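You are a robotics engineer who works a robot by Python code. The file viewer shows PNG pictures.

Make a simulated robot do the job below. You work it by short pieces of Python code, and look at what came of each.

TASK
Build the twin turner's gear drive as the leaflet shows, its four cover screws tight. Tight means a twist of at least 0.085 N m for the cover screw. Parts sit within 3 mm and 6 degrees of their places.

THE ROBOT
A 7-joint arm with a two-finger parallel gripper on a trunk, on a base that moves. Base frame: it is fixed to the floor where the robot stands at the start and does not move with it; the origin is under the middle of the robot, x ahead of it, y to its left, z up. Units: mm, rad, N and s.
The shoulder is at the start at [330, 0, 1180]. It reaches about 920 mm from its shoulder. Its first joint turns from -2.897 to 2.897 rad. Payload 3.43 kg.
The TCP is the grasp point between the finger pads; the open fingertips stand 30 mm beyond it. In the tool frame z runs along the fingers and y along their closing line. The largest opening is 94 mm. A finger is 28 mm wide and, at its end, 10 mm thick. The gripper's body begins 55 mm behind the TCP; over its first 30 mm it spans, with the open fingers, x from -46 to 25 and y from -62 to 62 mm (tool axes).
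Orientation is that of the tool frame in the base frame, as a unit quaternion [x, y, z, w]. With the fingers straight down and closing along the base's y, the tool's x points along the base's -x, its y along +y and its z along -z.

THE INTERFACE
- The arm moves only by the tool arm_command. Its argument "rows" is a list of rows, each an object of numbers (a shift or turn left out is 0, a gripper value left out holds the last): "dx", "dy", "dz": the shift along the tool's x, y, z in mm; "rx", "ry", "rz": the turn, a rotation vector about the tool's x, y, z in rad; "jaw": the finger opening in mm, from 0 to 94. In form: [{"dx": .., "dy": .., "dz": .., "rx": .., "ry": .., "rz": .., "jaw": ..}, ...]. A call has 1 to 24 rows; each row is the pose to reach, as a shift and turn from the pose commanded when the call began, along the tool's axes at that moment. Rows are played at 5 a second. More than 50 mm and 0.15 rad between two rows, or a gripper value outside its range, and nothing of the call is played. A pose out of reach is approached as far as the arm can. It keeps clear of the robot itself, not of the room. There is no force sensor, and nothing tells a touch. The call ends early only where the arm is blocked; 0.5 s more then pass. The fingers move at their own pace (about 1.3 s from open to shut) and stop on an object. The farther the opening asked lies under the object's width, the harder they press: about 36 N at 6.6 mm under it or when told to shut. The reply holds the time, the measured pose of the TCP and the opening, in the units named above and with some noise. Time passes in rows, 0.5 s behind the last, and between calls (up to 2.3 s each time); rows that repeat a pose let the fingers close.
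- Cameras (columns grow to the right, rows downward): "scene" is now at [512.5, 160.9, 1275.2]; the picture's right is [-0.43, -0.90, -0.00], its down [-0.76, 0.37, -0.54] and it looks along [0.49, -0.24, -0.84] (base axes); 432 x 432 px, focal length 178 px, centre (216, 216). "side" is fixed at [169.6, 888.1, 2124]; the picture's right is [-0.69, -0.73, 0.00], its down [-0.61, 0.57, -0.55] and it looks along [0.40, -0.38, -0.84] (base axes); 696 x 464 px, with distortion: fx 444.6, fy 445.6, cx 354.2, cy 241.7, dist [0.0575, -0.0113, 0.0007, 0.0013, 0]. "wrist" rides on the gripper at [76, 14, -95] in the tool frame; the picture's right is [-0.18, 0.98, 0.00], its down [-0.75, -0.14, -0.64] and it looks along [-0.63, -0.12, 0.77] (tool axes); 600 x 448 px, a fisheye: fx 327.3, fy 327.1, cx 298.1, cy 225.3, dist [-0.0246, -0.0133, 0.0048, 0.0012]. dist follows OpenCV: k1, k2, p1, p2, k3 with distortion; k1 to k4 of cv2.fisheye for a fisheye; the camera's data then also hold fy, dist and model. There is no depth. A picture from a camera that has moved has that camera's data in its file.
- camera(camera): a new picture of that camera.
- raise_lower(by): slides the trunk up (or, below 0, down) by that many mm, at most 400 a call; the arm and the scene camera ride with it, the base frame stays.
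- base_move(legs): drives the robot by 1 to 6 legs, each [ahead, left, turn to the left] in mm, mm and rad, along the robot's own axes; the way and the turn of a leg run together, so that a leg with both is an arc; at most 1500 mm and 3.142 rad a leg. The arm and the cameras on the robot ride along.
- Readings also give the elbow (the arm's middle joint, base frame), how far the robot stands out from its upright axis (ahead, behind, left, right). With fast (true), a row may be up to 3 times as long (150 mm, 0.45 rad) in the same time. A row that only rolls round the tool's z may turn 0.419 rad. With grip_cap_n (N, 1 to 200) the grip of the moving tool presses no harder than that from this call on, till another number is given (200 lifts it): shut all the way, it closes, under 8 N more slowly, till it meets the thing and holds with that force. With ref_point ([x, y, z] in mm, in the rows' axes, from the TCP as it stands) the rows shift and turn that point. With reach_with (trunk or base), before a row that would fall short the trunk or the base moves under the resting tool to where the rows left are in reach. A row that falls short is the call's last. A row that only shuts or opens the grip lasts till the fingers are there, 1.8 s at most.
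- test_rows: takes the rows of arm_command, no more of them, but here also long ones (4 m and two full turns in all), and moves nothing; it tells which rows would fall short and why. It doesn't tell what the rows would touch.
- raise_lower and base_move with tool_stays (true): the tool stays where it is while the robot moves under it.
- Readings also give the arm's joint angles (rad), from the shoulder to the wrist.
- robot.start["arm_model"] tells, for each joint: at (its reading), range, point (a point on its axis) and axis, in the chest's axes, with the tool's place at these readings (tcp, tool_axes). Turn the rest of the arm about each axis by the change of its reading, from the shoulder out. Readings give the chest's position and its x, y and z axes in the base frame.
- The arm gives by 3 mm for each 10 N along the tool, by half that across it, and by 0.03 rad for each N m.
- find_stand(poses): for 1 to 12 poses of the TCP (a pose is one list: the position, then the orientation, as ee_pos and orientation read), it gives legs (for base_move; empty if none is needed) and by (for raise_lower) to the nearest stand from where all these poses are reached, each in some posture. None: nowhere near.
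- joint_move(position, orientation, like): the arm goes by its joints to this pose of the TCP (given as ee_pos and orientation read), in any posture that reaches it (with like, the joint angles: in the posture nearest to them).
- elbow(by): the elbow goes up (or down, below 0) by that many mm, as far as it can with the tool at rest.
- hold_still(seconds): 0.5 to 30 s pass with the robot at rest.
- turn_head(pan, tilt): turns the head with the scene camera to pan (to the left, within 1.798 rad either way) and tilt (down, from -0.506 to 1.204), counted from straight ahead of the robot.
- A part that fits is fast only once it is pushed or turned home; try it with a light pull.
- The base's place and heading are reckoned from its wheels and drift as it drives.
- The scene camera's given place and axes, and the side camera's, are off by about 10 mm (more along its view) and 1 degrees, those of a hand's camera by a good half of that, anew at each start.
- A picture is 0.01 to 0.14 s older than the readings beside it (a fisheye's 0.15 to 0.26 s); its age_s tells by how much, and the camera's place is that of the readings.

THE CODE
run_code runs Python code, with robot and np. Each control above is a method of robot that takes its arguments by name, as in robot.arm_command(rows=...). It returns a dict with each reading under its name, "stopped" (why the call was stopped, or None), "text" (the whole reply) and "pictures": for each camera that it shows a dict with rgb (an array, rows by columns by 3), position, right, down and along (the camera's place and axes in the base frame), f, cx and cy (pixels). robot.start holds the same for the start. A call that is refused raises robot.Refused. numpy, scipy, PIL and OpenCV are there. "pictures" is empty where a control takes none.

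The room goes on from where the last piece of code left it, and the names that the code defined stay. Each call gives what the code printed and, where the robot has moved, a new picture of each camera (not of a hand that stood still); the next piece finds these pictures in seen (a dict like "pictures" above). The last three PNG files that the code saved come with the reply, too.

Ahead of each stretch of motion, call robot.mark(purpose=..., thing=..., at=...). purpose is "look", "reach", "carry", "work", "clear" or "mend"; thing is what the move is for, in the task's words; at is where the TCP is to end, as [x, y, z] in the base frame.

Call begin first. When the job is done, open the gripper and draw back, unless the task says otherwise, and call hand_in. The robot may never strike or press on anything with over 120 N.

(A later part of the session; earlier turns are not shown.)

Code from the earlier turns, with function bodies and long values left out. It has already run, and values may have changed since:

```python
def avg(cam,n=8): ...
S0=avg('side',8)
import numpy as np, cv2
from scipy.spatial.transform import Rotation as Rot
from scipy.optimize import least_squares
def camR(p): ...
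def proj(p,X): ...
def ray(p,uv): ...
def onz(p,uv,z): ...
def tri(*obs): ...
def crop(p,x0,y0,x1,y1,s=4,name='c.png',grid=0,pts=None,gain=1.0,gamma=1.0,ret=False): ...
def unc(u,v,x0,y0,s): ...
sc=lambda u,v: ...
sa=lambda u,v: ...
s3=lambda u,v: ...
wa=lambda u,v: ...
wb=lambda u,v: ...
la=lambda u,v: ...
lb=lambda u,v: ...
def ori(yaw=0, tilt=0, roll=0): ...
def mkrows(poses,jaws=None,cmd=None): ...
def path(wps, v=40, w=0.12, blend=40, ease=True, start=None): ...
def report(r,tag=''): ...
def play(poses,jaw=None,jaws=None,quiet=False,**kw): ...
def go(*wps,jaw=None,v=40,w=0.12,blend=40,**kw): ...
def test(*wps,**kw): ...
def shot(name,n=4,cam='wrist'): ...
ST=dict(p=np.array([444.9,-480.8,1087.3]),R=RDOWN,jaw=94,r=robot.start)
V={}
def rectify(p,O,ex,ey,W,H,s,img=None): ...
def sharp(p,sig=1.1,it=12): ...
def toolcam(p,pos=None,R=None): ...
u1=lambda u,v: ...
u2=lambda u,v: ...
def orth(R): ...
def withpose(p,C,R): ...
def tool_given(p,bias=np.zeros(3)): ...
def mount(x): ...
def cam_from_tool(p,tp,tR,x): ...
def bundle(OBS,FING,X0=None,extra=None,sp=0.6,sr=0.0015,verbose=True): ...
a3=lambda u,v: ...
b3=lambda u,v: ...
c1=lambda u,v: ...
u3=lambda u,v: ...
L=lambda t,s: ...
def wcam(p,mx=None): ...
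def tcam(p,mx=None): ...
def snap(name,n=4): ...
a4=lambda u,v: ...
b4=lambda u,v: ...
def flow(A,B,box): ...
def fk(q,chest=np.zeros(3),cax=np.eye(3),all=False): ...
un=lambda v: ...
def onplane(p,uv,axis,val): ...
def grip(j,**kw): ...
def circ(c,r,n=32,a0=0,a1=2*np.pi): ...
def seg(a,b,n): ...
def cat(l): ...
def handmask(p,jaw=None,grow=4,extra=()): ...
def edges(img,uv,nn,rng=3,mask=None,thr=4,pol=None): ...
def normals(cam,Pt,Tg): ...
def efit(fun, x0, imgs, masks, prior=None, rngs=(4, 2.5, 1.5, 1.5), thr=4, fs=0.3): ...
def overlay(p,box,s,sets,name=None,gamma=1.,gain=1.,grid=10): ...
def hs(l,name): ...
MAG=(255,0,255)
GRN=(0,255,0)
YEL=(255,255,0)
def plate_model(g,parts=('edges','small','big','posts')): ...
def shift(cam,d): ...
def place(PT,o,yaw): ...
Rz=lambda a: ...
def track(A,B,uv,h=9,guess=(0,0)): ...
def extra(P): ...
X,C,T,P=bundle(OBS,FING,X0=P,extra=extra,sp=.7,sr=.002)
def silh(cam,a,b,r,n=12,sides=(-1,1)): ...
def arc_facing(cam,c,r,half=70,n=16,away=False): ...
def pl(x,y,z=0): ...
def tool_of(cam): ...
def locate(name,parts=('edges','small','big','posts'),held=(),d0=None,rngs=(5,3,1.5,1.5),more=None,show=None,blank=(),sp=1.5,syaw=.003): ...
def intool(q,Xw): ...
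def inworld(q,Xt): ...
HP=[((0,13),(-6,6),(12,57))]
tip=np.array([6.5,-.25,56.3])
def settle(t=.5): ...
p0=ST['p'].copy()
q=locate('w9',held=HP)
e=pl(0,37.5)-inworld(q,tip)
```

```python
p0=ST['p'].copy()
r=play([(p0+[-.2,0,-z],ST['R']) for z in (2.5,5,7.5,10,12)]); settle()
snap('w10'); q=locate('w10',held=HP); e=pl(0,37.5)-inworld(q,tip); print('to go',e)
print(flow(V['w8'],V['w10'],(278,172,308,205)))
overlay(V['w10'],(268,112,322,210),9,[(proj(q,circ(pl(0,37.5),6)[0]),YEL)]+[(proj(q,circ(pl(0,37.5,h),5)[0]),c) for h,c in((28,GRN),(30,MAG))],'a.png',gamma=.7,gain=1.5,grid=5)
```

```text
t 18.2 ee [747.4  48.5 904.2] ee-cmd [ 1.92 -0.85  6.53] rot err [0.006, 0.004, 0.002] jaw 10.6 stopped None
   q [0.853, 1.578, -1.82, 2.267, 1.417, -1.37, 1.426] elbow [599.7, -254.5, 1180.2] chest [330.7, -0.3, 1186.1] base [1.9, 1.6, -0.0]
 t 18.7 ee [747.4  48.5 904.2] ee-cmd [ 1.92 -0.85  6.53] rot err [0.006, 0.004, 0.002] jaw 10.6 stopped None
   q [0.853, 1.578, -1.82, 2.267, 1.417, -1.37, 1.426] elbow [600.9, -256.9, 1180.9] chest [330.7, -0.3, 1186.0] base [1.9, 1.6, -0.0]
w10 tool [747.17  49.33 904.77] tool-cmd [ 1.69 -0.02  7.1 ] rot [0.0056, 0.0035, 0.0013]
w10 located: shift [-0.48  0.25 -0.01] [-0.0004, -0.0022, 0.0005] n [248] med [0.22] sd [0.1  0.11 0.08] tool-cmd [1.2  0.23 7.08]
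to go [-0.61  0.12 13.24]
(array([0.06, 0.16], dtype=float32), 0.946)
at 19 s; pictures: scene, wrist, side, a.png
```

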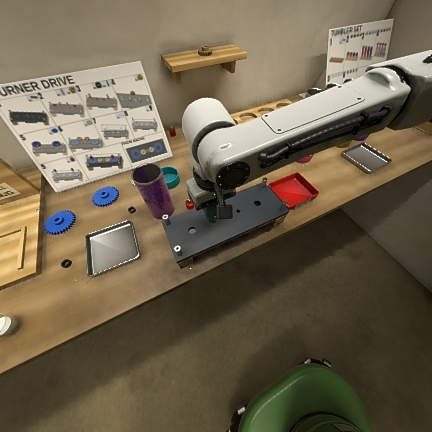

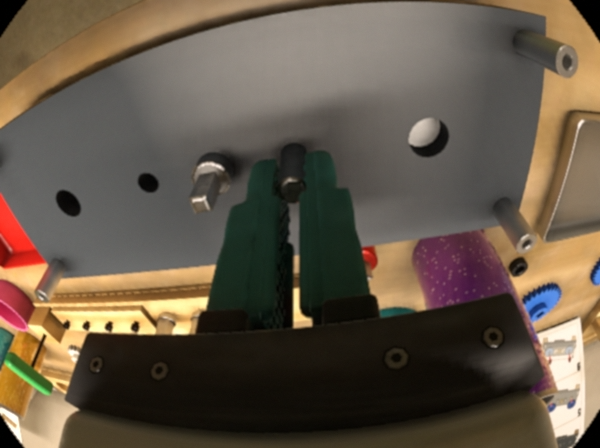

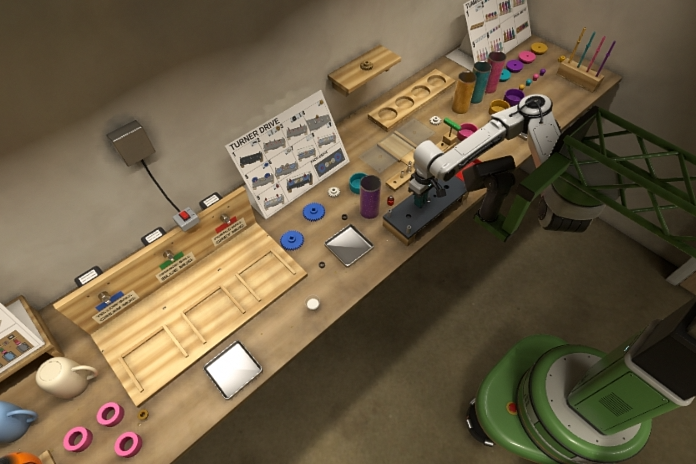

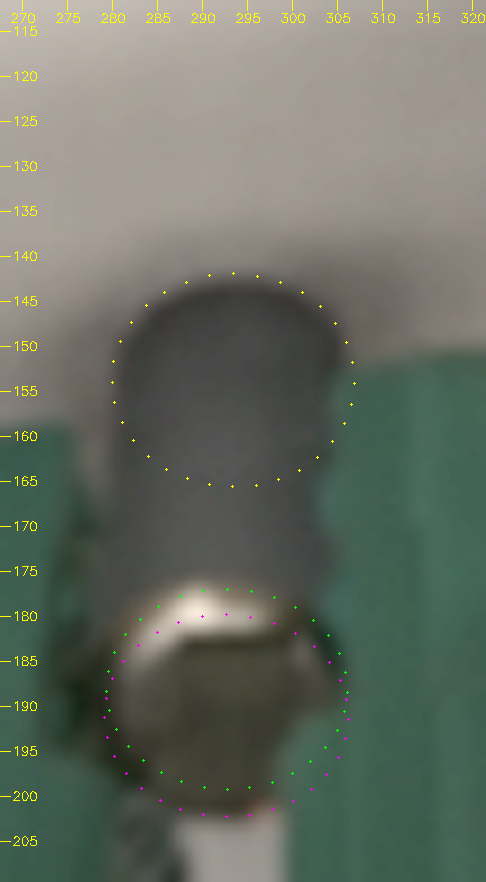

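```python
p0=ST['p'].copy()
r=play([(p0+[0,0,-z],ST['R']) for z in (1.5,3)]); settle()
snap('w11'); q=locate('w11',held=HP); print('to go',pl(0,37.5)-inworld(q,tip),flow(V['w10'],V['w11'],(278,172,308,205)))
r=play([(p0+[0,0,z],ST['R']) for z in (1,5,8.5)]); settle()
snap('w12'); q=locate('w12',held=HP); print('to go',pl(0,37.5)-inworld(q,tip),flow(V['w10'],V['w12'],(278,172,308,205)))
```

```text
t 19.3 ee [747.6  48.5 903.7] ee-cmd [ 2.12 -0.85  9.03] rot err [0.006, 0.004, 0.002] jaw 10.6 stopped None
   q [0.852, 1.576, -1.822, 2.265, 1.417, -1.37, 1.426] elbow [600.1, -257.7, 1179.2] chest [330.6, -0.3, 1186.1] base [1.9, 1.6, -0.0]
 t 19.8 ee [747.6  48.5 903.7] ee-cmd [ 2.12 -0.85  9.03] rot err [0.006, 0.004, 0.002] jaw 10.6 stopped None
   q [0.852, 1.576, -1.82, 2.265, 1.417, -1.37, 1.426] elbow [600.1, -257.7, 1179.2] chest [330.6, -0.3, 1186.0] base [1.9, 1.6, -0.0]
w11 tool [747.36  49.34 904.26] tool-cmd [ 1.88 -0.01  9.59] rot [0.0055, 0.0036, 0.0016]
w11 located: shift [-0.47  0.34  0.02] [-0.0011, -0.0014, 0.0002] n [251] med [0.26] sd [0.1  0.11 0.08] tool-cmd [1.41 0.33 9.61]
to go [-0.77  0.07 13.71] (array([0.59, 0.58], dtype=float32), 0.931)
 t 20.6 ee [747.4  48.5 903.8] ee-cmd [ 1.92 -0.85 -2.37] rot err [0.006, -0.0, 0.002] jaw 10.6 stopped None
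   q [0.855, 1.576, -1.819, 2.272, 1.415, -1.372, 1.429] elbow [600.8, -255.8, 1176.6] chest [329.7, -0.1, 1184.4] base [1.9, 1.6, -0.0]
 t 21.1 ee [747.4  48.4 903.9] ee-cmd [ 1.92 -0.95 -2.27] rot err [0.006, -0.0, 0.002] jaw 10.6 stopped None
   q [0.857, 1.576, -1.82, 2.272, 1.412, -1.37, 1.429] elbow [600.8, -255.8, 1176.6] chest [329.6, -0.1, 1184.9] base [1.9, 1.6, -0.0]
w12 tool [747.26  50.48 904.28] tool-cmd [ 1.78  1.12 -1.89] rot [0.0065, 0.0005, 0.0022]
w12 located: shift [-0.6  -0.92  0.2 ] [-0.0005, -0.0024, -0.0013] n [248] med [0.24] sd [0.1  0.11 0.08] tool-cmd [ 1.18  0.21 -1.69]
to go [-0.76  0.09 13.53] (array([0.61, 0.6 ], dtype=float32), 0.931)
at 21 s; pictures: scene, wrist, side
```

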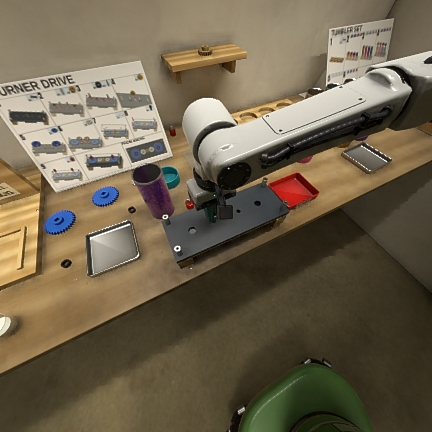

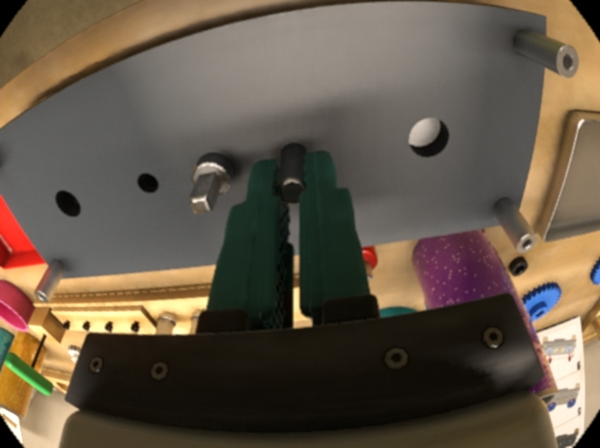

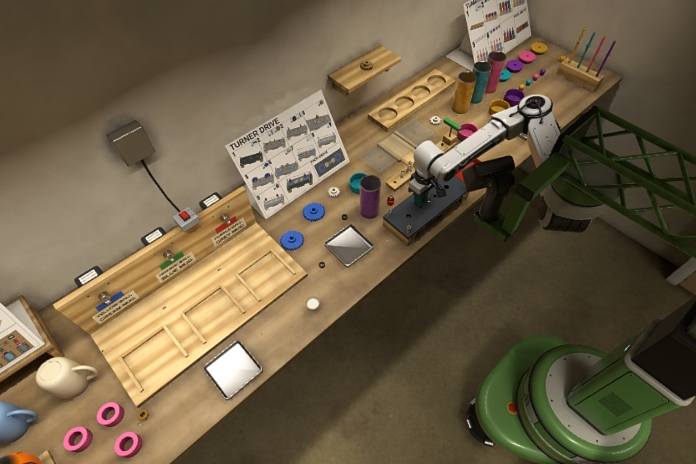

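```python
robot.mark(purpose='clear',thing='idler pin',at=[745.5,49.3,945])
grip(22,quiet=True)
robot.mark(purpose='reach',thing='second idler pin',at=[915.7,-35.6,859])
r=go((ST['p']+[0,0,48],None),([900,-33,945],None),([915.7,-35.6,900],None),([915.7,-35.6,859],None),v=34,blend=25); settle()
w=snap('w13')
OBS_pts=['pin2','hole2','rackNL','blkN','sh1','sh2','scr1','hole1','redtop']
overlay(V['w13'],(90,80,430,290),4.5,[(proj(w,[P[k] for k in OBS_pts]),MAG)],'a.png')
```

```text
t 24.9 ee [914.1 -36.3 857.7] ee-cmd [-1.6 -0.7 -1.3] rot err [-0.002, 0.002, 0.0] jaw 22.4 stopped None
   q [0.717, 1.496, -1.813, 1.573, 1.496, -1.332, 0.871] elbow [631.4, -216.9, 1145.5] chest [330.3, 2.0, 1183.0] base [1.9, 1.6, -0.0]
 t 25.4 ee [914.1 -36.3 857.8] ee-cmd [-1.6 -0.7 -1.2] rot err [-0.002, 0.002, 0.0] jaw 22.4 stopped None
   q [0.717, 1.496, -1.812, 1.573, 1.496, -1.332, 0.873] elbow [631.4, -216.9, 1145.5] chest [330.3, 2.0, 1183.0] base [1.9, 1.6, -0.0]
w13 tool [915.79 -36.59 858.65] tool-cmd [ 0.09 -0.99 -0.35] rot [-0.0005, 0.0034, 0.0022]
at 25 s; pictures: scene, wrist, side, a.png
```

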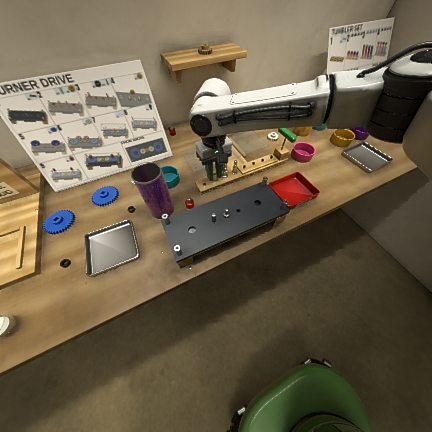

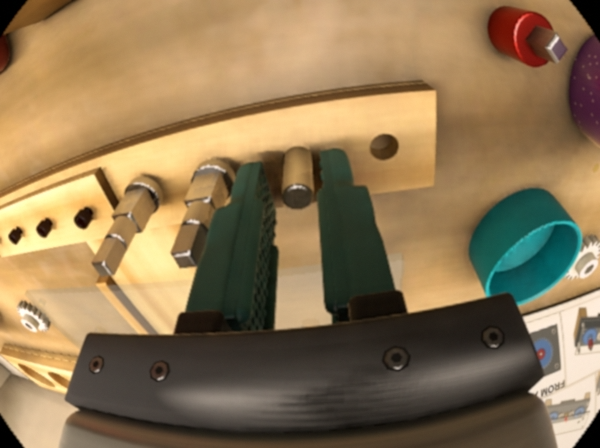

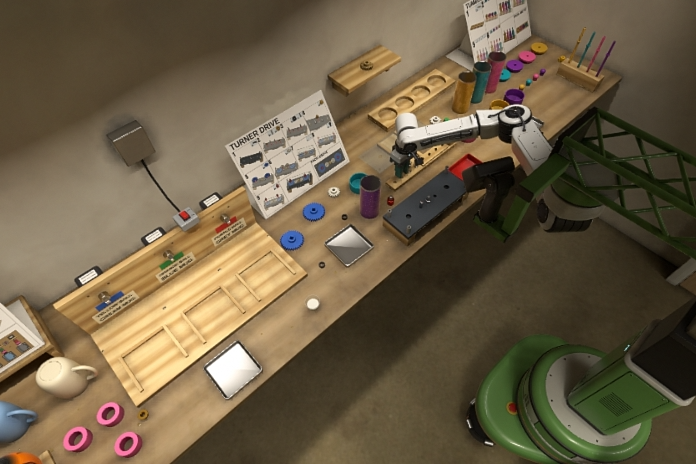

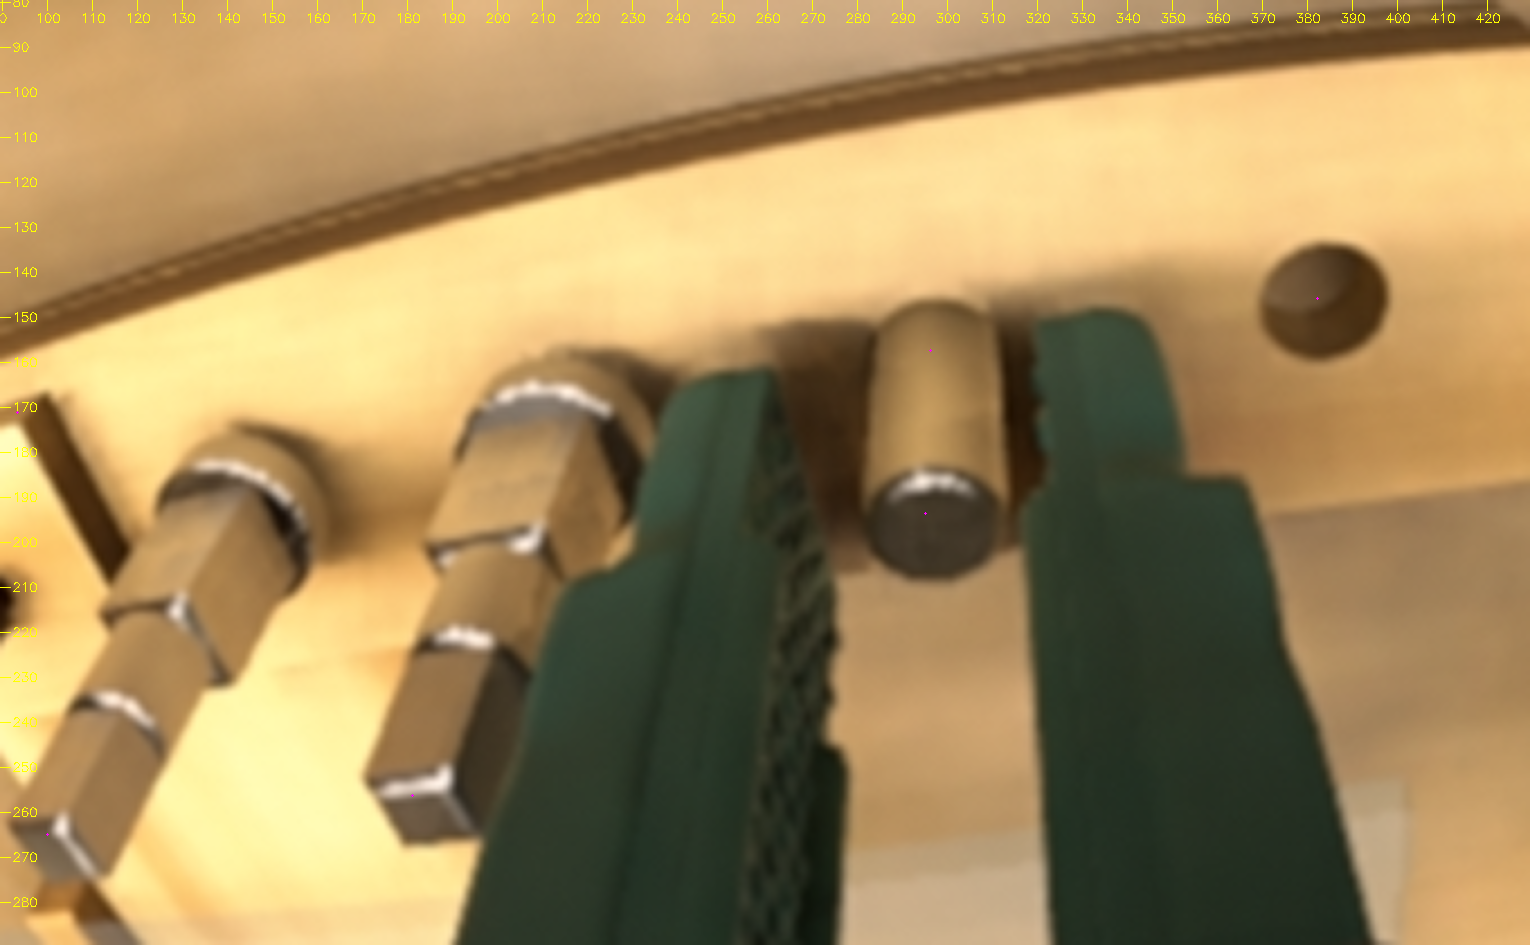

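```python
a13=lambda u,v: unc(u,v,90,80,4.5)
def pnp(name,obs,sp=1.5,sr=.002):
    c=wcam(V[name]); Xs=np.array([P[k] if isinstance(k,str) else k for k,_ in obs]); uv=np.array([u for _,u in obs])
    s=least_squares(lambda d: np.r_[(proj(shift(c,d),Xs)-uv).ravel()/.4,d[:3]/sp,d[3:]/sr],np.zeros(6),loss='soft_l1')
    q=shift(c,s.x); q['tp'],q['tR']=tool_of(q); C[name]=q; print(name,'pnp shift',q['tp']-c['tp'],s.x[3:].round(4).tolist(),(s.fun[:-6]*.4).round(1).tolist()); return q
q=pnp('w13',[('hole1',a13(1324,300)),('sh1',a13(422,812)),('sh2',a13(52,848)),('blkN',a13(20,425)),('pin2',a13(933,530)),('rackNL',(436.3,89.7)),('redtop',(558,50.5))])
print('pin2 in tool',intool(q,P['pin2']),intool(q,P['hole2']))
robot.mark(purpose='reach',thing='second idler pin',at=list(ST['p']))
r=grip(0)
robot.mark(purpose='carry',thing='second idler pin',at=[743.5,-25.3,905])
r=go(([915.7,-35.6,885],None),([905,-35,955],None),([770,-27,955],None),([743,-25.6,921],None),v=32,blend=25); settle()
snap('w14'); q=locate('w14',held=HP,parts=('edges','small-1','big','posts'))
print('hole in tool',intool(q,pl(0,-37.5)))
A=overlay(V['w14'],(268,112,322,210),9,[(proj(q,circ(pl(0,-37.5),6)[0]),YEL)],gamma=.7,gain=1.5,grid=5); B=overlay(V['w6'],(268,112,322,210),9,[],gamma=.7,gain=1.5,grid=5)
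Cc=overlay(V['w14'],(335,110,405,200),9,[(proj(q,circ(pl(0,37.5,h),5)[0]),c) for h,c in((28,GRN),(30,MAG))],gamma=.7,gain=1.2,grid=5); hs([A,B,Cc],'a.png')
```

```text
w13 pnp shift [-1.16 -0.47 -0.87] [-0.0003, -0.0008, 0.0016] [0.2, 2.5, -0.4, 0.0, 0.3, 0.2, -0.0, -0.6, 0.0, -0.0, 0.4, 0.1, -1.4, -2.0]
pin2 in tool [ 4.61  1.21 12.45] [ 4.57  1.46 41.23]
 t 26.2 ee [915.3 -35.1 858. ] ee-cmd [-0.4  0.5 -1. ] rot err [0.0, 0.004, 0.0] jaw 10.5 stopped None
   q [0.717, 1.494, -1.812, 1.571, 1.496, -1.332, 0.871] elbow [631.4, -215.1, 1146.3] chest [330.3, 2.1, 1182.9] base [1.9, 1.6, -0.0]
 t 28.6 ee [743.6 -25.  921.3] ee-cmd [0.6 0.6 0.3] rot err [-0.002, -0.0, 0.0] jaw 10.5 stopped None
   q [1.037, 1.611, -1.799, 2.293, 1.449, -1.372, 1.264] elbow [548.2, -300.4, 1198.4] chest [330.9, 0.2, 1190.6] base [1.9, 1.6, -0.0]
 t 29.1 ee [743.8 -24.8 921.7] ee-cmd [0.8 0.8 0.7] rot err [-0.002, -0.0, 0.0] jaw 10.5 stopped None
   q [1.037, 1.613, -1.799, 2.293, 1.45, -1.374, 1.264] elbow [548.5, -299.2, 1197.2] chest [330.9, 0.3, 1190.5] base [1.9, 1.6, -0.0]
w14 tool [744.82 -25.66 922.24] tool-cmd [ 1.82 -0.06  1.24] rot [-0.0, 0.0009, 0.0019]
w14 located: shift [-0.56  0.48  0.72] [-0.001, -0.0012, -0.0022] n [208] med [0.22] sd [0.13 0.15 0.08] tool-cmd [1.27 0.41 1.96]
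hole in tool [ 5.92 -0.   61.25]
at 29 s; pictures: scene, wrist, side, a.png
```

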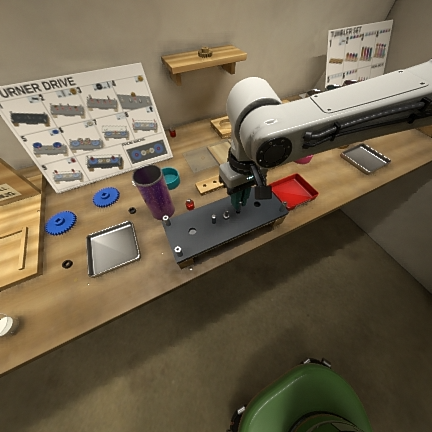

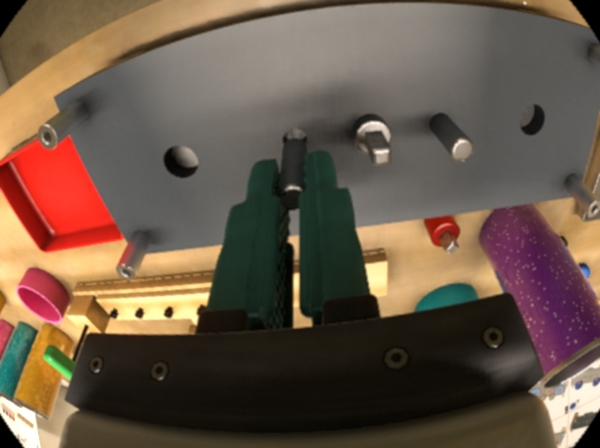

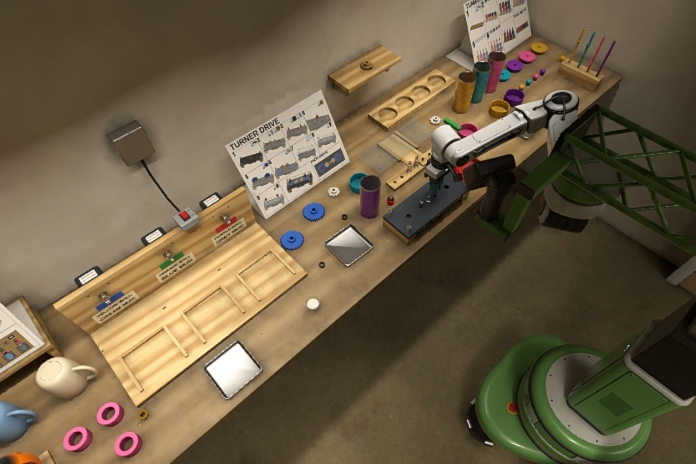

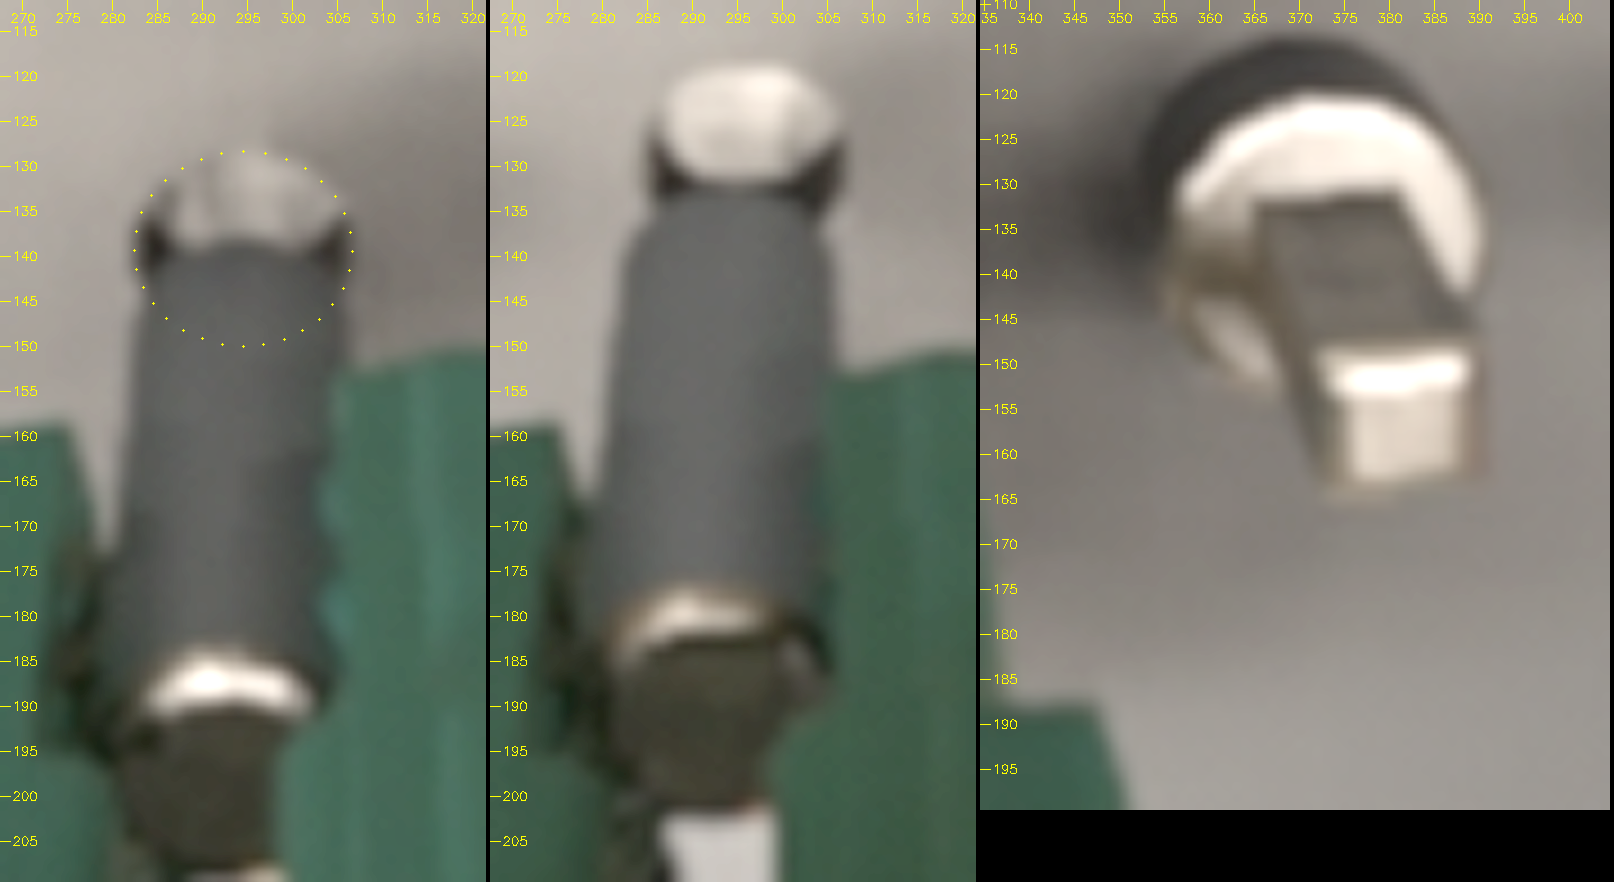

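```python
Cc=overlay(V['w14'],(420,105,485,170),9,[(proj(q,circ(pl(0,37.5,h),5)[0]),c) for h,c in((28,GRN),(30,MAG))]+[(proj(q,circ(pl(0,37.5,0),6)[0]),YEL)],gamma=.7,gain=1.2,grid=5)
D=overlay(V['w14'],(30,95,95,160),9,[(proj(q,circ(pl(-47.5,-150,h),6)[0]),c) for h,c in((29,GRN),(31,MAG))]+[(proj(q,circ(pl(-47.5,-150,0),6)[0]),YEL)],gamma=.7,gain=1.2,grid=5)
tip=np.array([4.5,-.2,54.3]); e=pl(0,-37.5)-inworld(q,tip); print(e)
robot.mark(purpose='work',thing='second idler pin into its hole',at=[742.8,-25.2,904])
p0=ST['p']+[e[0],e[1],0]
r=play([(p0+[0,0,-z],ST['R']) for z in (2,4.5,6.5,8.5,11,14,17,20,23,25)]); settle()
snap('w15'); q=locate('w15',held=HP,parts=('edges','big','posts')); print('to go',pl(0,-37.5)-inworld(q,tip),flow(V['w14'],V['w15'],(278,180,308,212)))
A=overlay(V['w15'],(268,132,322,215),9,[(proj(q,circ(pl(0,-37.5),6)[0]),YEL)]+[(proj(q,circ(pl(0,-37.5,h),5)[0]),c) for h,c in((28,GRN),(30,MAG))],gamma=.7,gain=1.5,grid=5); hs([A,Cc[:,:560],D[:,:480]],'a.png')
```

```text
[-1.42  0.19 -6.95]
 t 31.3 ee [743.4 -24.6 902.3] ee-cmd [1.82 0.81 6.3 ] rot err [0.002, -0.008, 0.002] jaw 10.5 stopped None
   q [1.037, 1.576, -1.845, 2.288, 1.386, -1.36, 1.269] elbow [553.5, -300.4, 1182.7] chest [330.7, 0.3, 1190.6] base [1.9, 1.6, -0.0]
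 t 31.8 ee [743.5 -24.7 902.3] ee-cmd [1.92 0.71 6.3 ] rot err [0.0, -0.006, 0.004] jaw 10.5 stopped None
   q [1.037, 1.576, -1.843, 2.286, 1.389, -1.36, 1.267] elbow [553.5, -300.4, 1182.7] chest [330.7, 0.3, 1190.6] base [1.9, 1.6, -0.0]
w15 tool [742.61 -24.98 901.58] tool-cmd [1.02 0.43 5.58] rot [0.0016, -0.0052, 0.0023]
w15 located: shift [ 0.42 -0.29  1.51] [-0.002, -0.0029, -0.0016] n [200] med [0.19] sd [0.09 0.13 0.07] tool-cmd [1.44 0.14 7.09]
to go [-0.6   0.24 12.95] (array([0.01, 0.02], dtype=float32), 0.987)
at 32 s; pictures: scene, wrist, side, a.png
```

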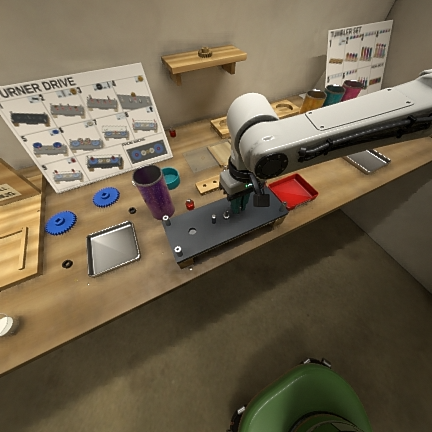

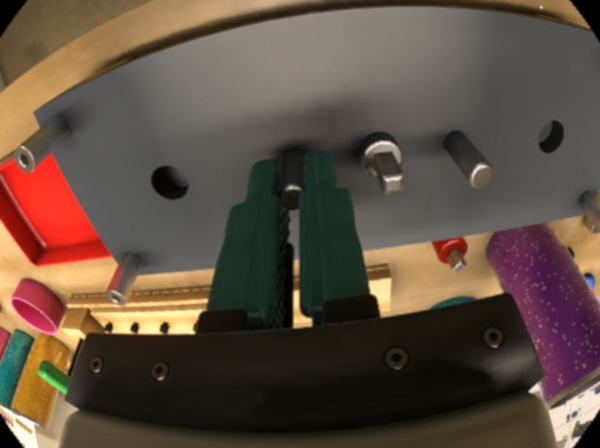

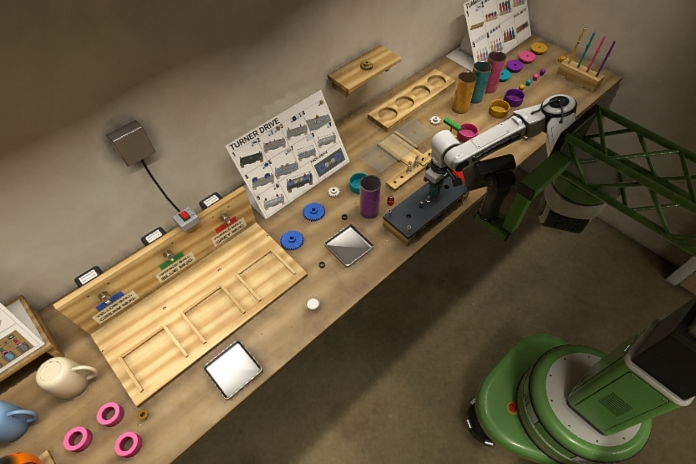

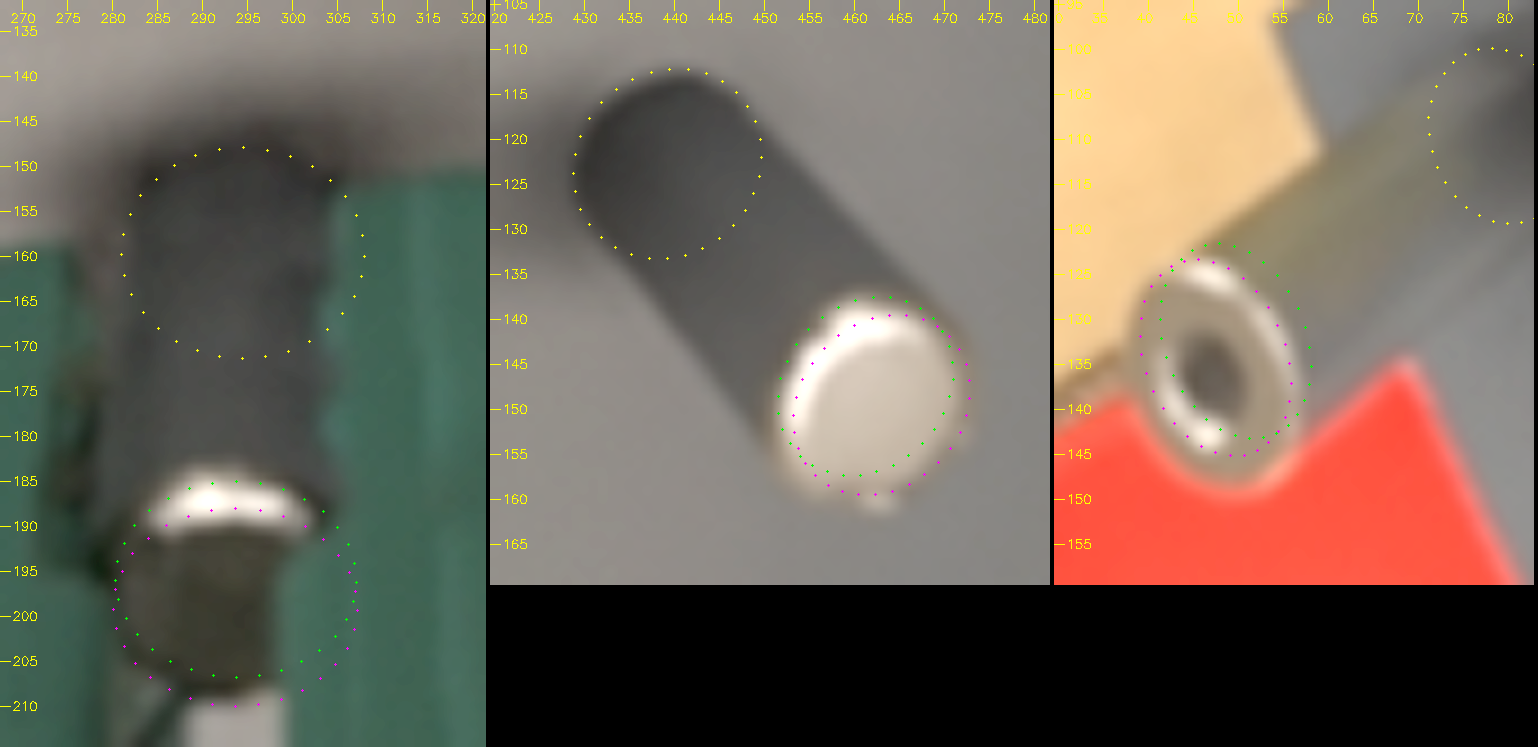

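```python
robot.mark(purpose='clear',thing='second idler pin',at=[750,60,1010])
grip(34,quiet=True)
r=go((ST['p']+[0,0,70],None),([750,60,1010],None),v=36,blend=40,jaw=56); settle()
snap('w16'); q=locate('w16',parts=('edges','big'))
cs=C['s0']; cc=C['c0']; ZB=800.5
for k,uv,h in (('bushL',unc(715,772,0,260,5),14),('bushR',sa(1112,188),14),('blue1',s3(375,486),18),('blue2',s3(222,686),18),('white1',s3(515,349),18),('white2',sa(479,491),18),('sp1',s3(592,537),8),('sp2',s3(434,871),8),('tumbler',s3(773,303),165),('ring1',unc(548,765,0,260,5),20),('ring2',unc(635,915,0,260,5),20),('boardcorner',unc(688,733,0,260,5),12),('strawrackL',sa(1087,262),0),('strawrackN',sa(1268,360),0),('strawtop',sa(1226,38),250)):
    print(k,onz(cs,uv,ZB+h))
print('red2',onz(cc,sc(254,243),ZB+25))
A=crop(S0,120,395,170,435,14,grid=10,ret=True); B=crop(S0,540,40,590,80,14,grid=10,ret=True); hs([A,B],'a.png')
```

```text
t 34.6 ee [ 749.1   59.6 1009.3] ee-cmd [-0.9 -0.4 -0.7] rot err [0.0, -0.004, 0.004] jaw 56.2 stopped None
   q [0.848, 1.724, -1.587, 2.283, 1.674, -1.457, 1.426] elbow [602.8, -253.2, 1244.5] chest [330.2, -0.3, 1191.8] base [1.9, 1.6, -0.0]
 t 35.1 ee [ 749.2   59.6 1009.1] ee-cmd [-0.8 -0.4 -0.9] rot err [0.0, -0.004, 0.004] jaw 56.2 stopped None
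   q [0.848, 1.724, -1.587, 2.281, 1.672, -1.457, 1.426] elbow [602.8, -253.2, 1244.5] chest [330.2, -0.3, 1191.8] base [1.9, 1.6, -0.0]
w16 tool [ 750.37   58.81 1010.08] tool-cmd [ 0.37 -1.19  0.08] rot [0.0, -0.0037, 0.0028]
w16 located: shift [-0.17  1.16  0.99] [-0.0012, -0.0009, -0.0027] n [188] med [0.13] sd [0.32 0.29 0.17] tool-cmd [ 0.19 -0.03  1.07]
bushL [ 798.38 1126.33  814.5 ]
bushR [  905.76 -1114.8    814.5 ]
blue1 [1023.2   318.57  818.5 ]
blue2 [978.51 457.36 818.5 ]
white1 [1042.86  202.21  818.5 ]
white2 [1039.1  -378.71  818.5 ]
sp1 [924.99 252.63 808.5 ]
sp2 [826.89 446.5  808.5 ]
tumbler [879.49 168.02 965.5 ]
ring1 [ 862.66 1189.52  820.5 ]
ring2 [ 758.41 1190.3   820.5 ]
boardcorner [ 828.92 1127.62  812.5 ]
strawrackL [  866.88 -1025.87   800.5 ]
strawrackN [  678.36 -1018.18   800.5 ]
strawtop [ 820.85 -985.7  1050.5 ]
red2 [1245.31    1.54  825.5 ]
at 35 s; pictures: scene, wrist, side, a.png
```

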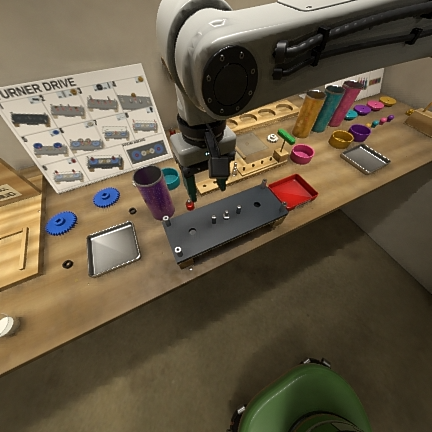

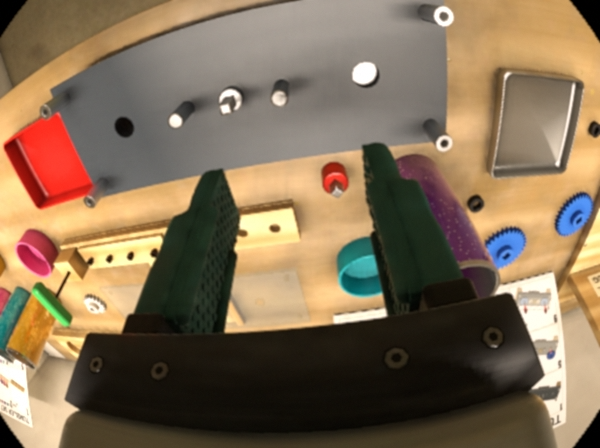

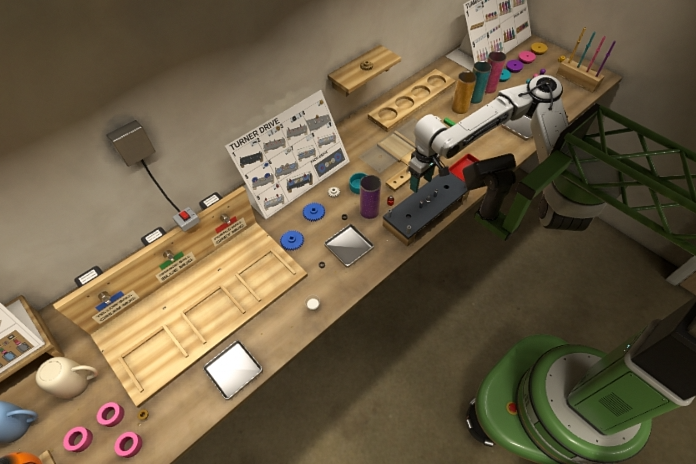

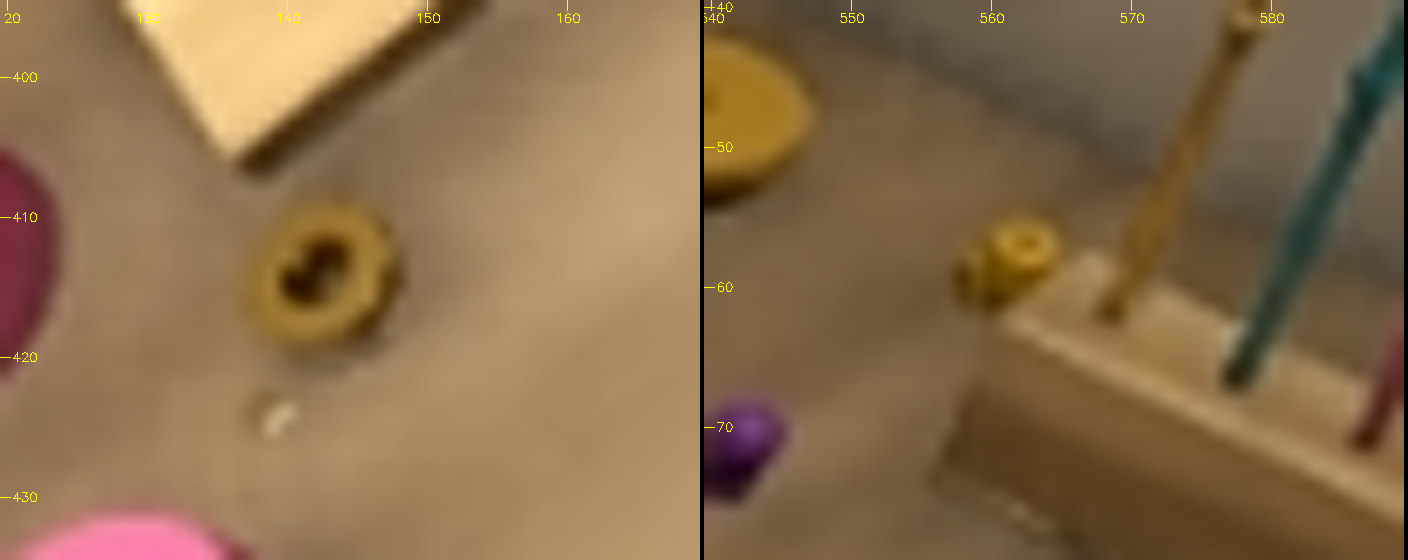

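```python
def resync(r,R=None):
    ST['r']=r; ST['p']=np.array(r['ee_pos'],float); ST['R']=Rot.from_quat(r['orientation']) if R is None else R
def drive(*legs,**kw):
    b0=np.array(ST['r']['robot x, y, heading']); c0=np.array(ST['r']['chest position']); e0=np.array(ST['r']['ee_pos'])-ST['p']
    r=robot.base_move(legs=[list(map(float,l)) for l in legs],**kw); print(r['text'][:r['text'].find('time')])
    ax0=np.array(ST['r']['chest axes']); ax1=np.array(r['chest axes']); dy=np.arctan2(ax1[0,1],ax1[0,0])-np.arctan2(ax0[0,1],ax0[0,0])
    if not kw.get('tool_stays'):
        dR=Rot.from_euler('z',dy); ST['p']=np.array(r['chest position'])+dR.apply(ST['p']-c0); ST['R']=dR*ST['R']
    ST['r']=r; report(r); print('   dyaw',round(dy,4)); return r
robot.mark(purpose='reach',thing='brass bushing (left)',at=[804,1126,843])
r=drive([0,1040,0])
w=snap('w17'); crop(w,150,30,450,250,4,'a.png',grid=20,pts=proj(w,[[798,1126,814]]))
```

```text
t 38.3 ee [ 750.4  102.2 1009.2] ee-cmd [ 0.13 -1.12  0.1 ] rot err [0.0, -0.004, 0.0038] jaw 56.2 stopped stopped in leg 1: the robot was blocked (the scanner: something stands in the base's way); the commanded pose is now the measured one
   q [0.846, 1.723, -1.588, 2.281, 1.672, -1.457, 1.426] elbow [603.4, -209.4, 1245.9] chest [330.6, 42.1, 1190.9] base [-0.9, 42.2, 0.001]
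   dyaw 0.0022
w17 tool [ 749.55  100.81 1009.45] tool-cmd [-0.72 -2.51  0.35] rot [-0.0002, -0.0033, 0.0023]
at 38 s; pictures: scene, wrist, side, a.png
```

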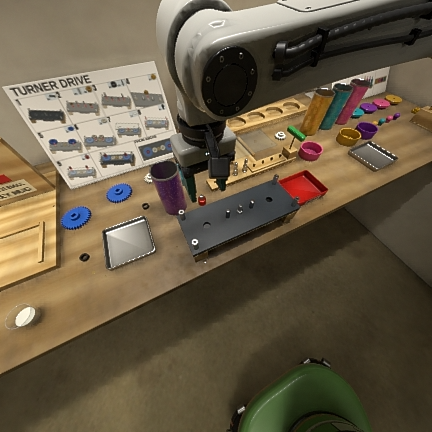

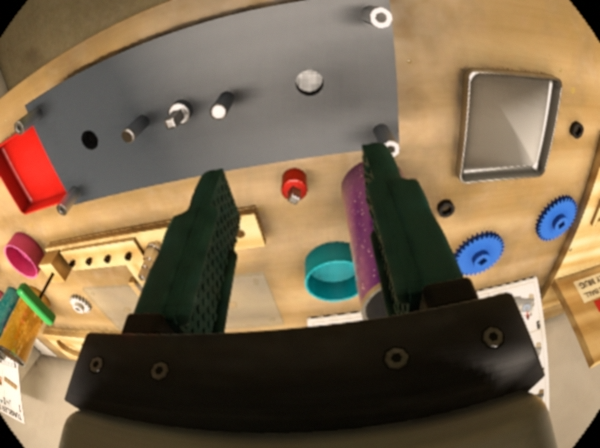

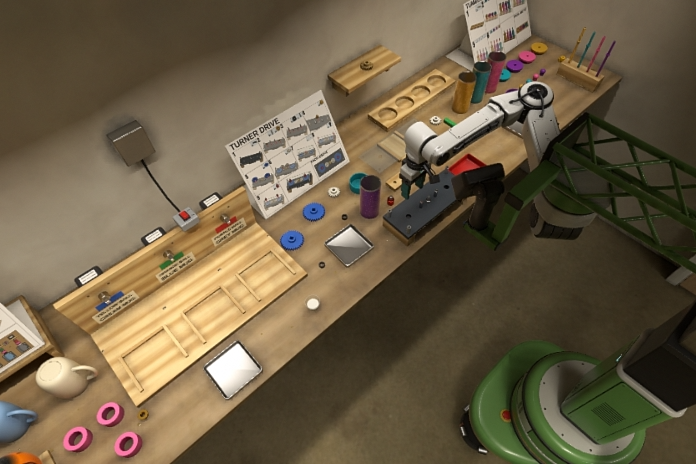

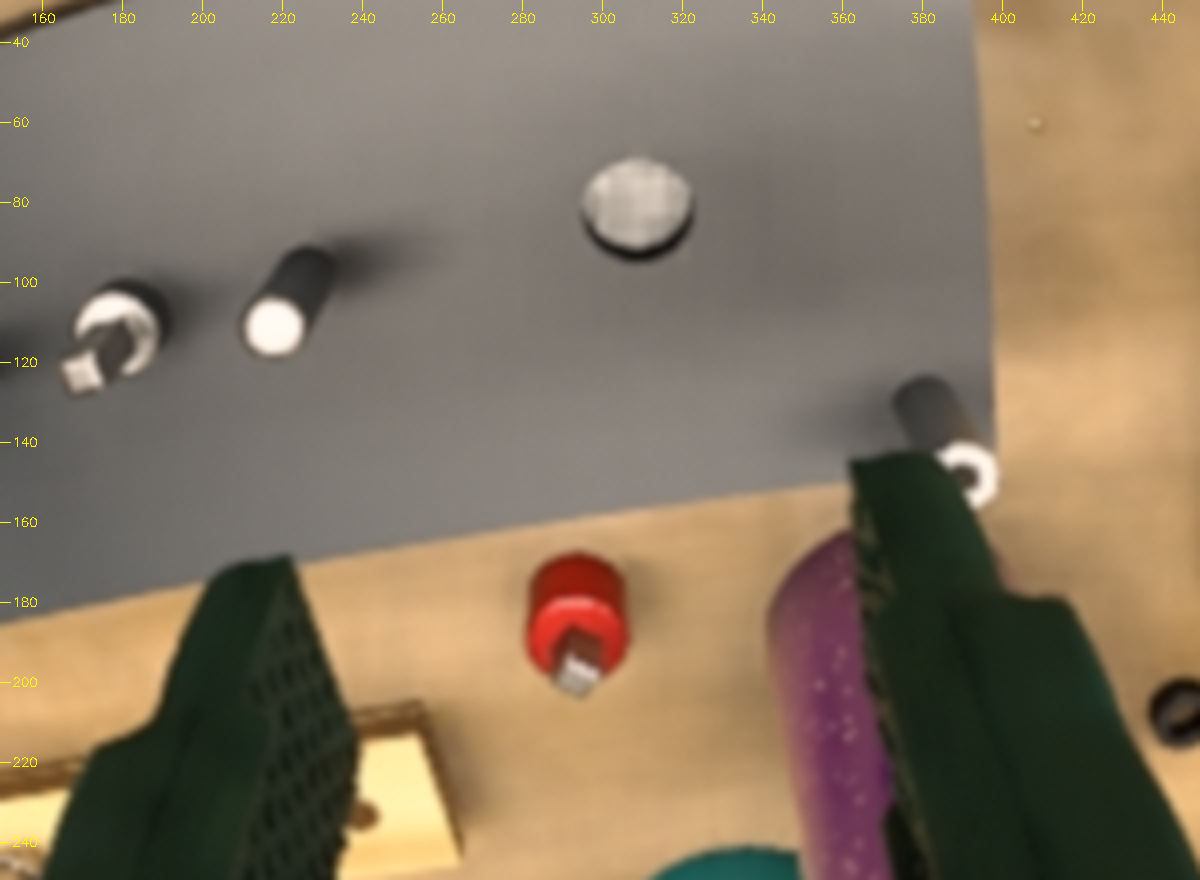

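```python
print(r['text'])
ST['p']=np.array(r['ee_pos']); ST['R']=Rot.from_quat(r['orientation'])
robot.mark(purpose='look',thing='the floor left of the robot',at=list(ST['p']))
r=robot.turn_head(pan=1.79,tilt=1.05); ST['r']=r
c=shot('c1',4,'scene'); crop(c,0,0,432,432,2.5,'a.png',grid=40,gamma=.7)
print(c['position'],c['along'])
```

```text
time: 38.3
ee_pos: [750.4, 102.2, 1009.2]
orientation: [-0.003, 1.0, 0.0, 0.002]
grip_width: 56.2
joint angles: [0.846, 1.723, -1.588, 2.281, 1.672, -1.457, 1.426]
elbow: [603.4, -209.4, 1245.9]
trunk travel left (down, up): [-387.0, 223.0]
robot x, y, heading: [-0.9, 42.2, 0.001]
stands out: [796.0, 450.0, 313.0, 321.0]
chest position: [330.6, 42.1, 1190.9]
chest axes: [[1.0, 0.0022, -0.0002], [-0.0022, 1.0, 0.0], [0.0002, 0.0, 1.0]]
head pan, tilt: [-0.45, 0.997]
stopped in leg 1: the robot was blocked (the scanner: something stands in the base's way); the commanded pose is now the measured one
[ 425.5  308.9 1282.7] [-0.11  0.48 -0.87]
at 41 s; pictures: scene, wrist, side, a.png
```

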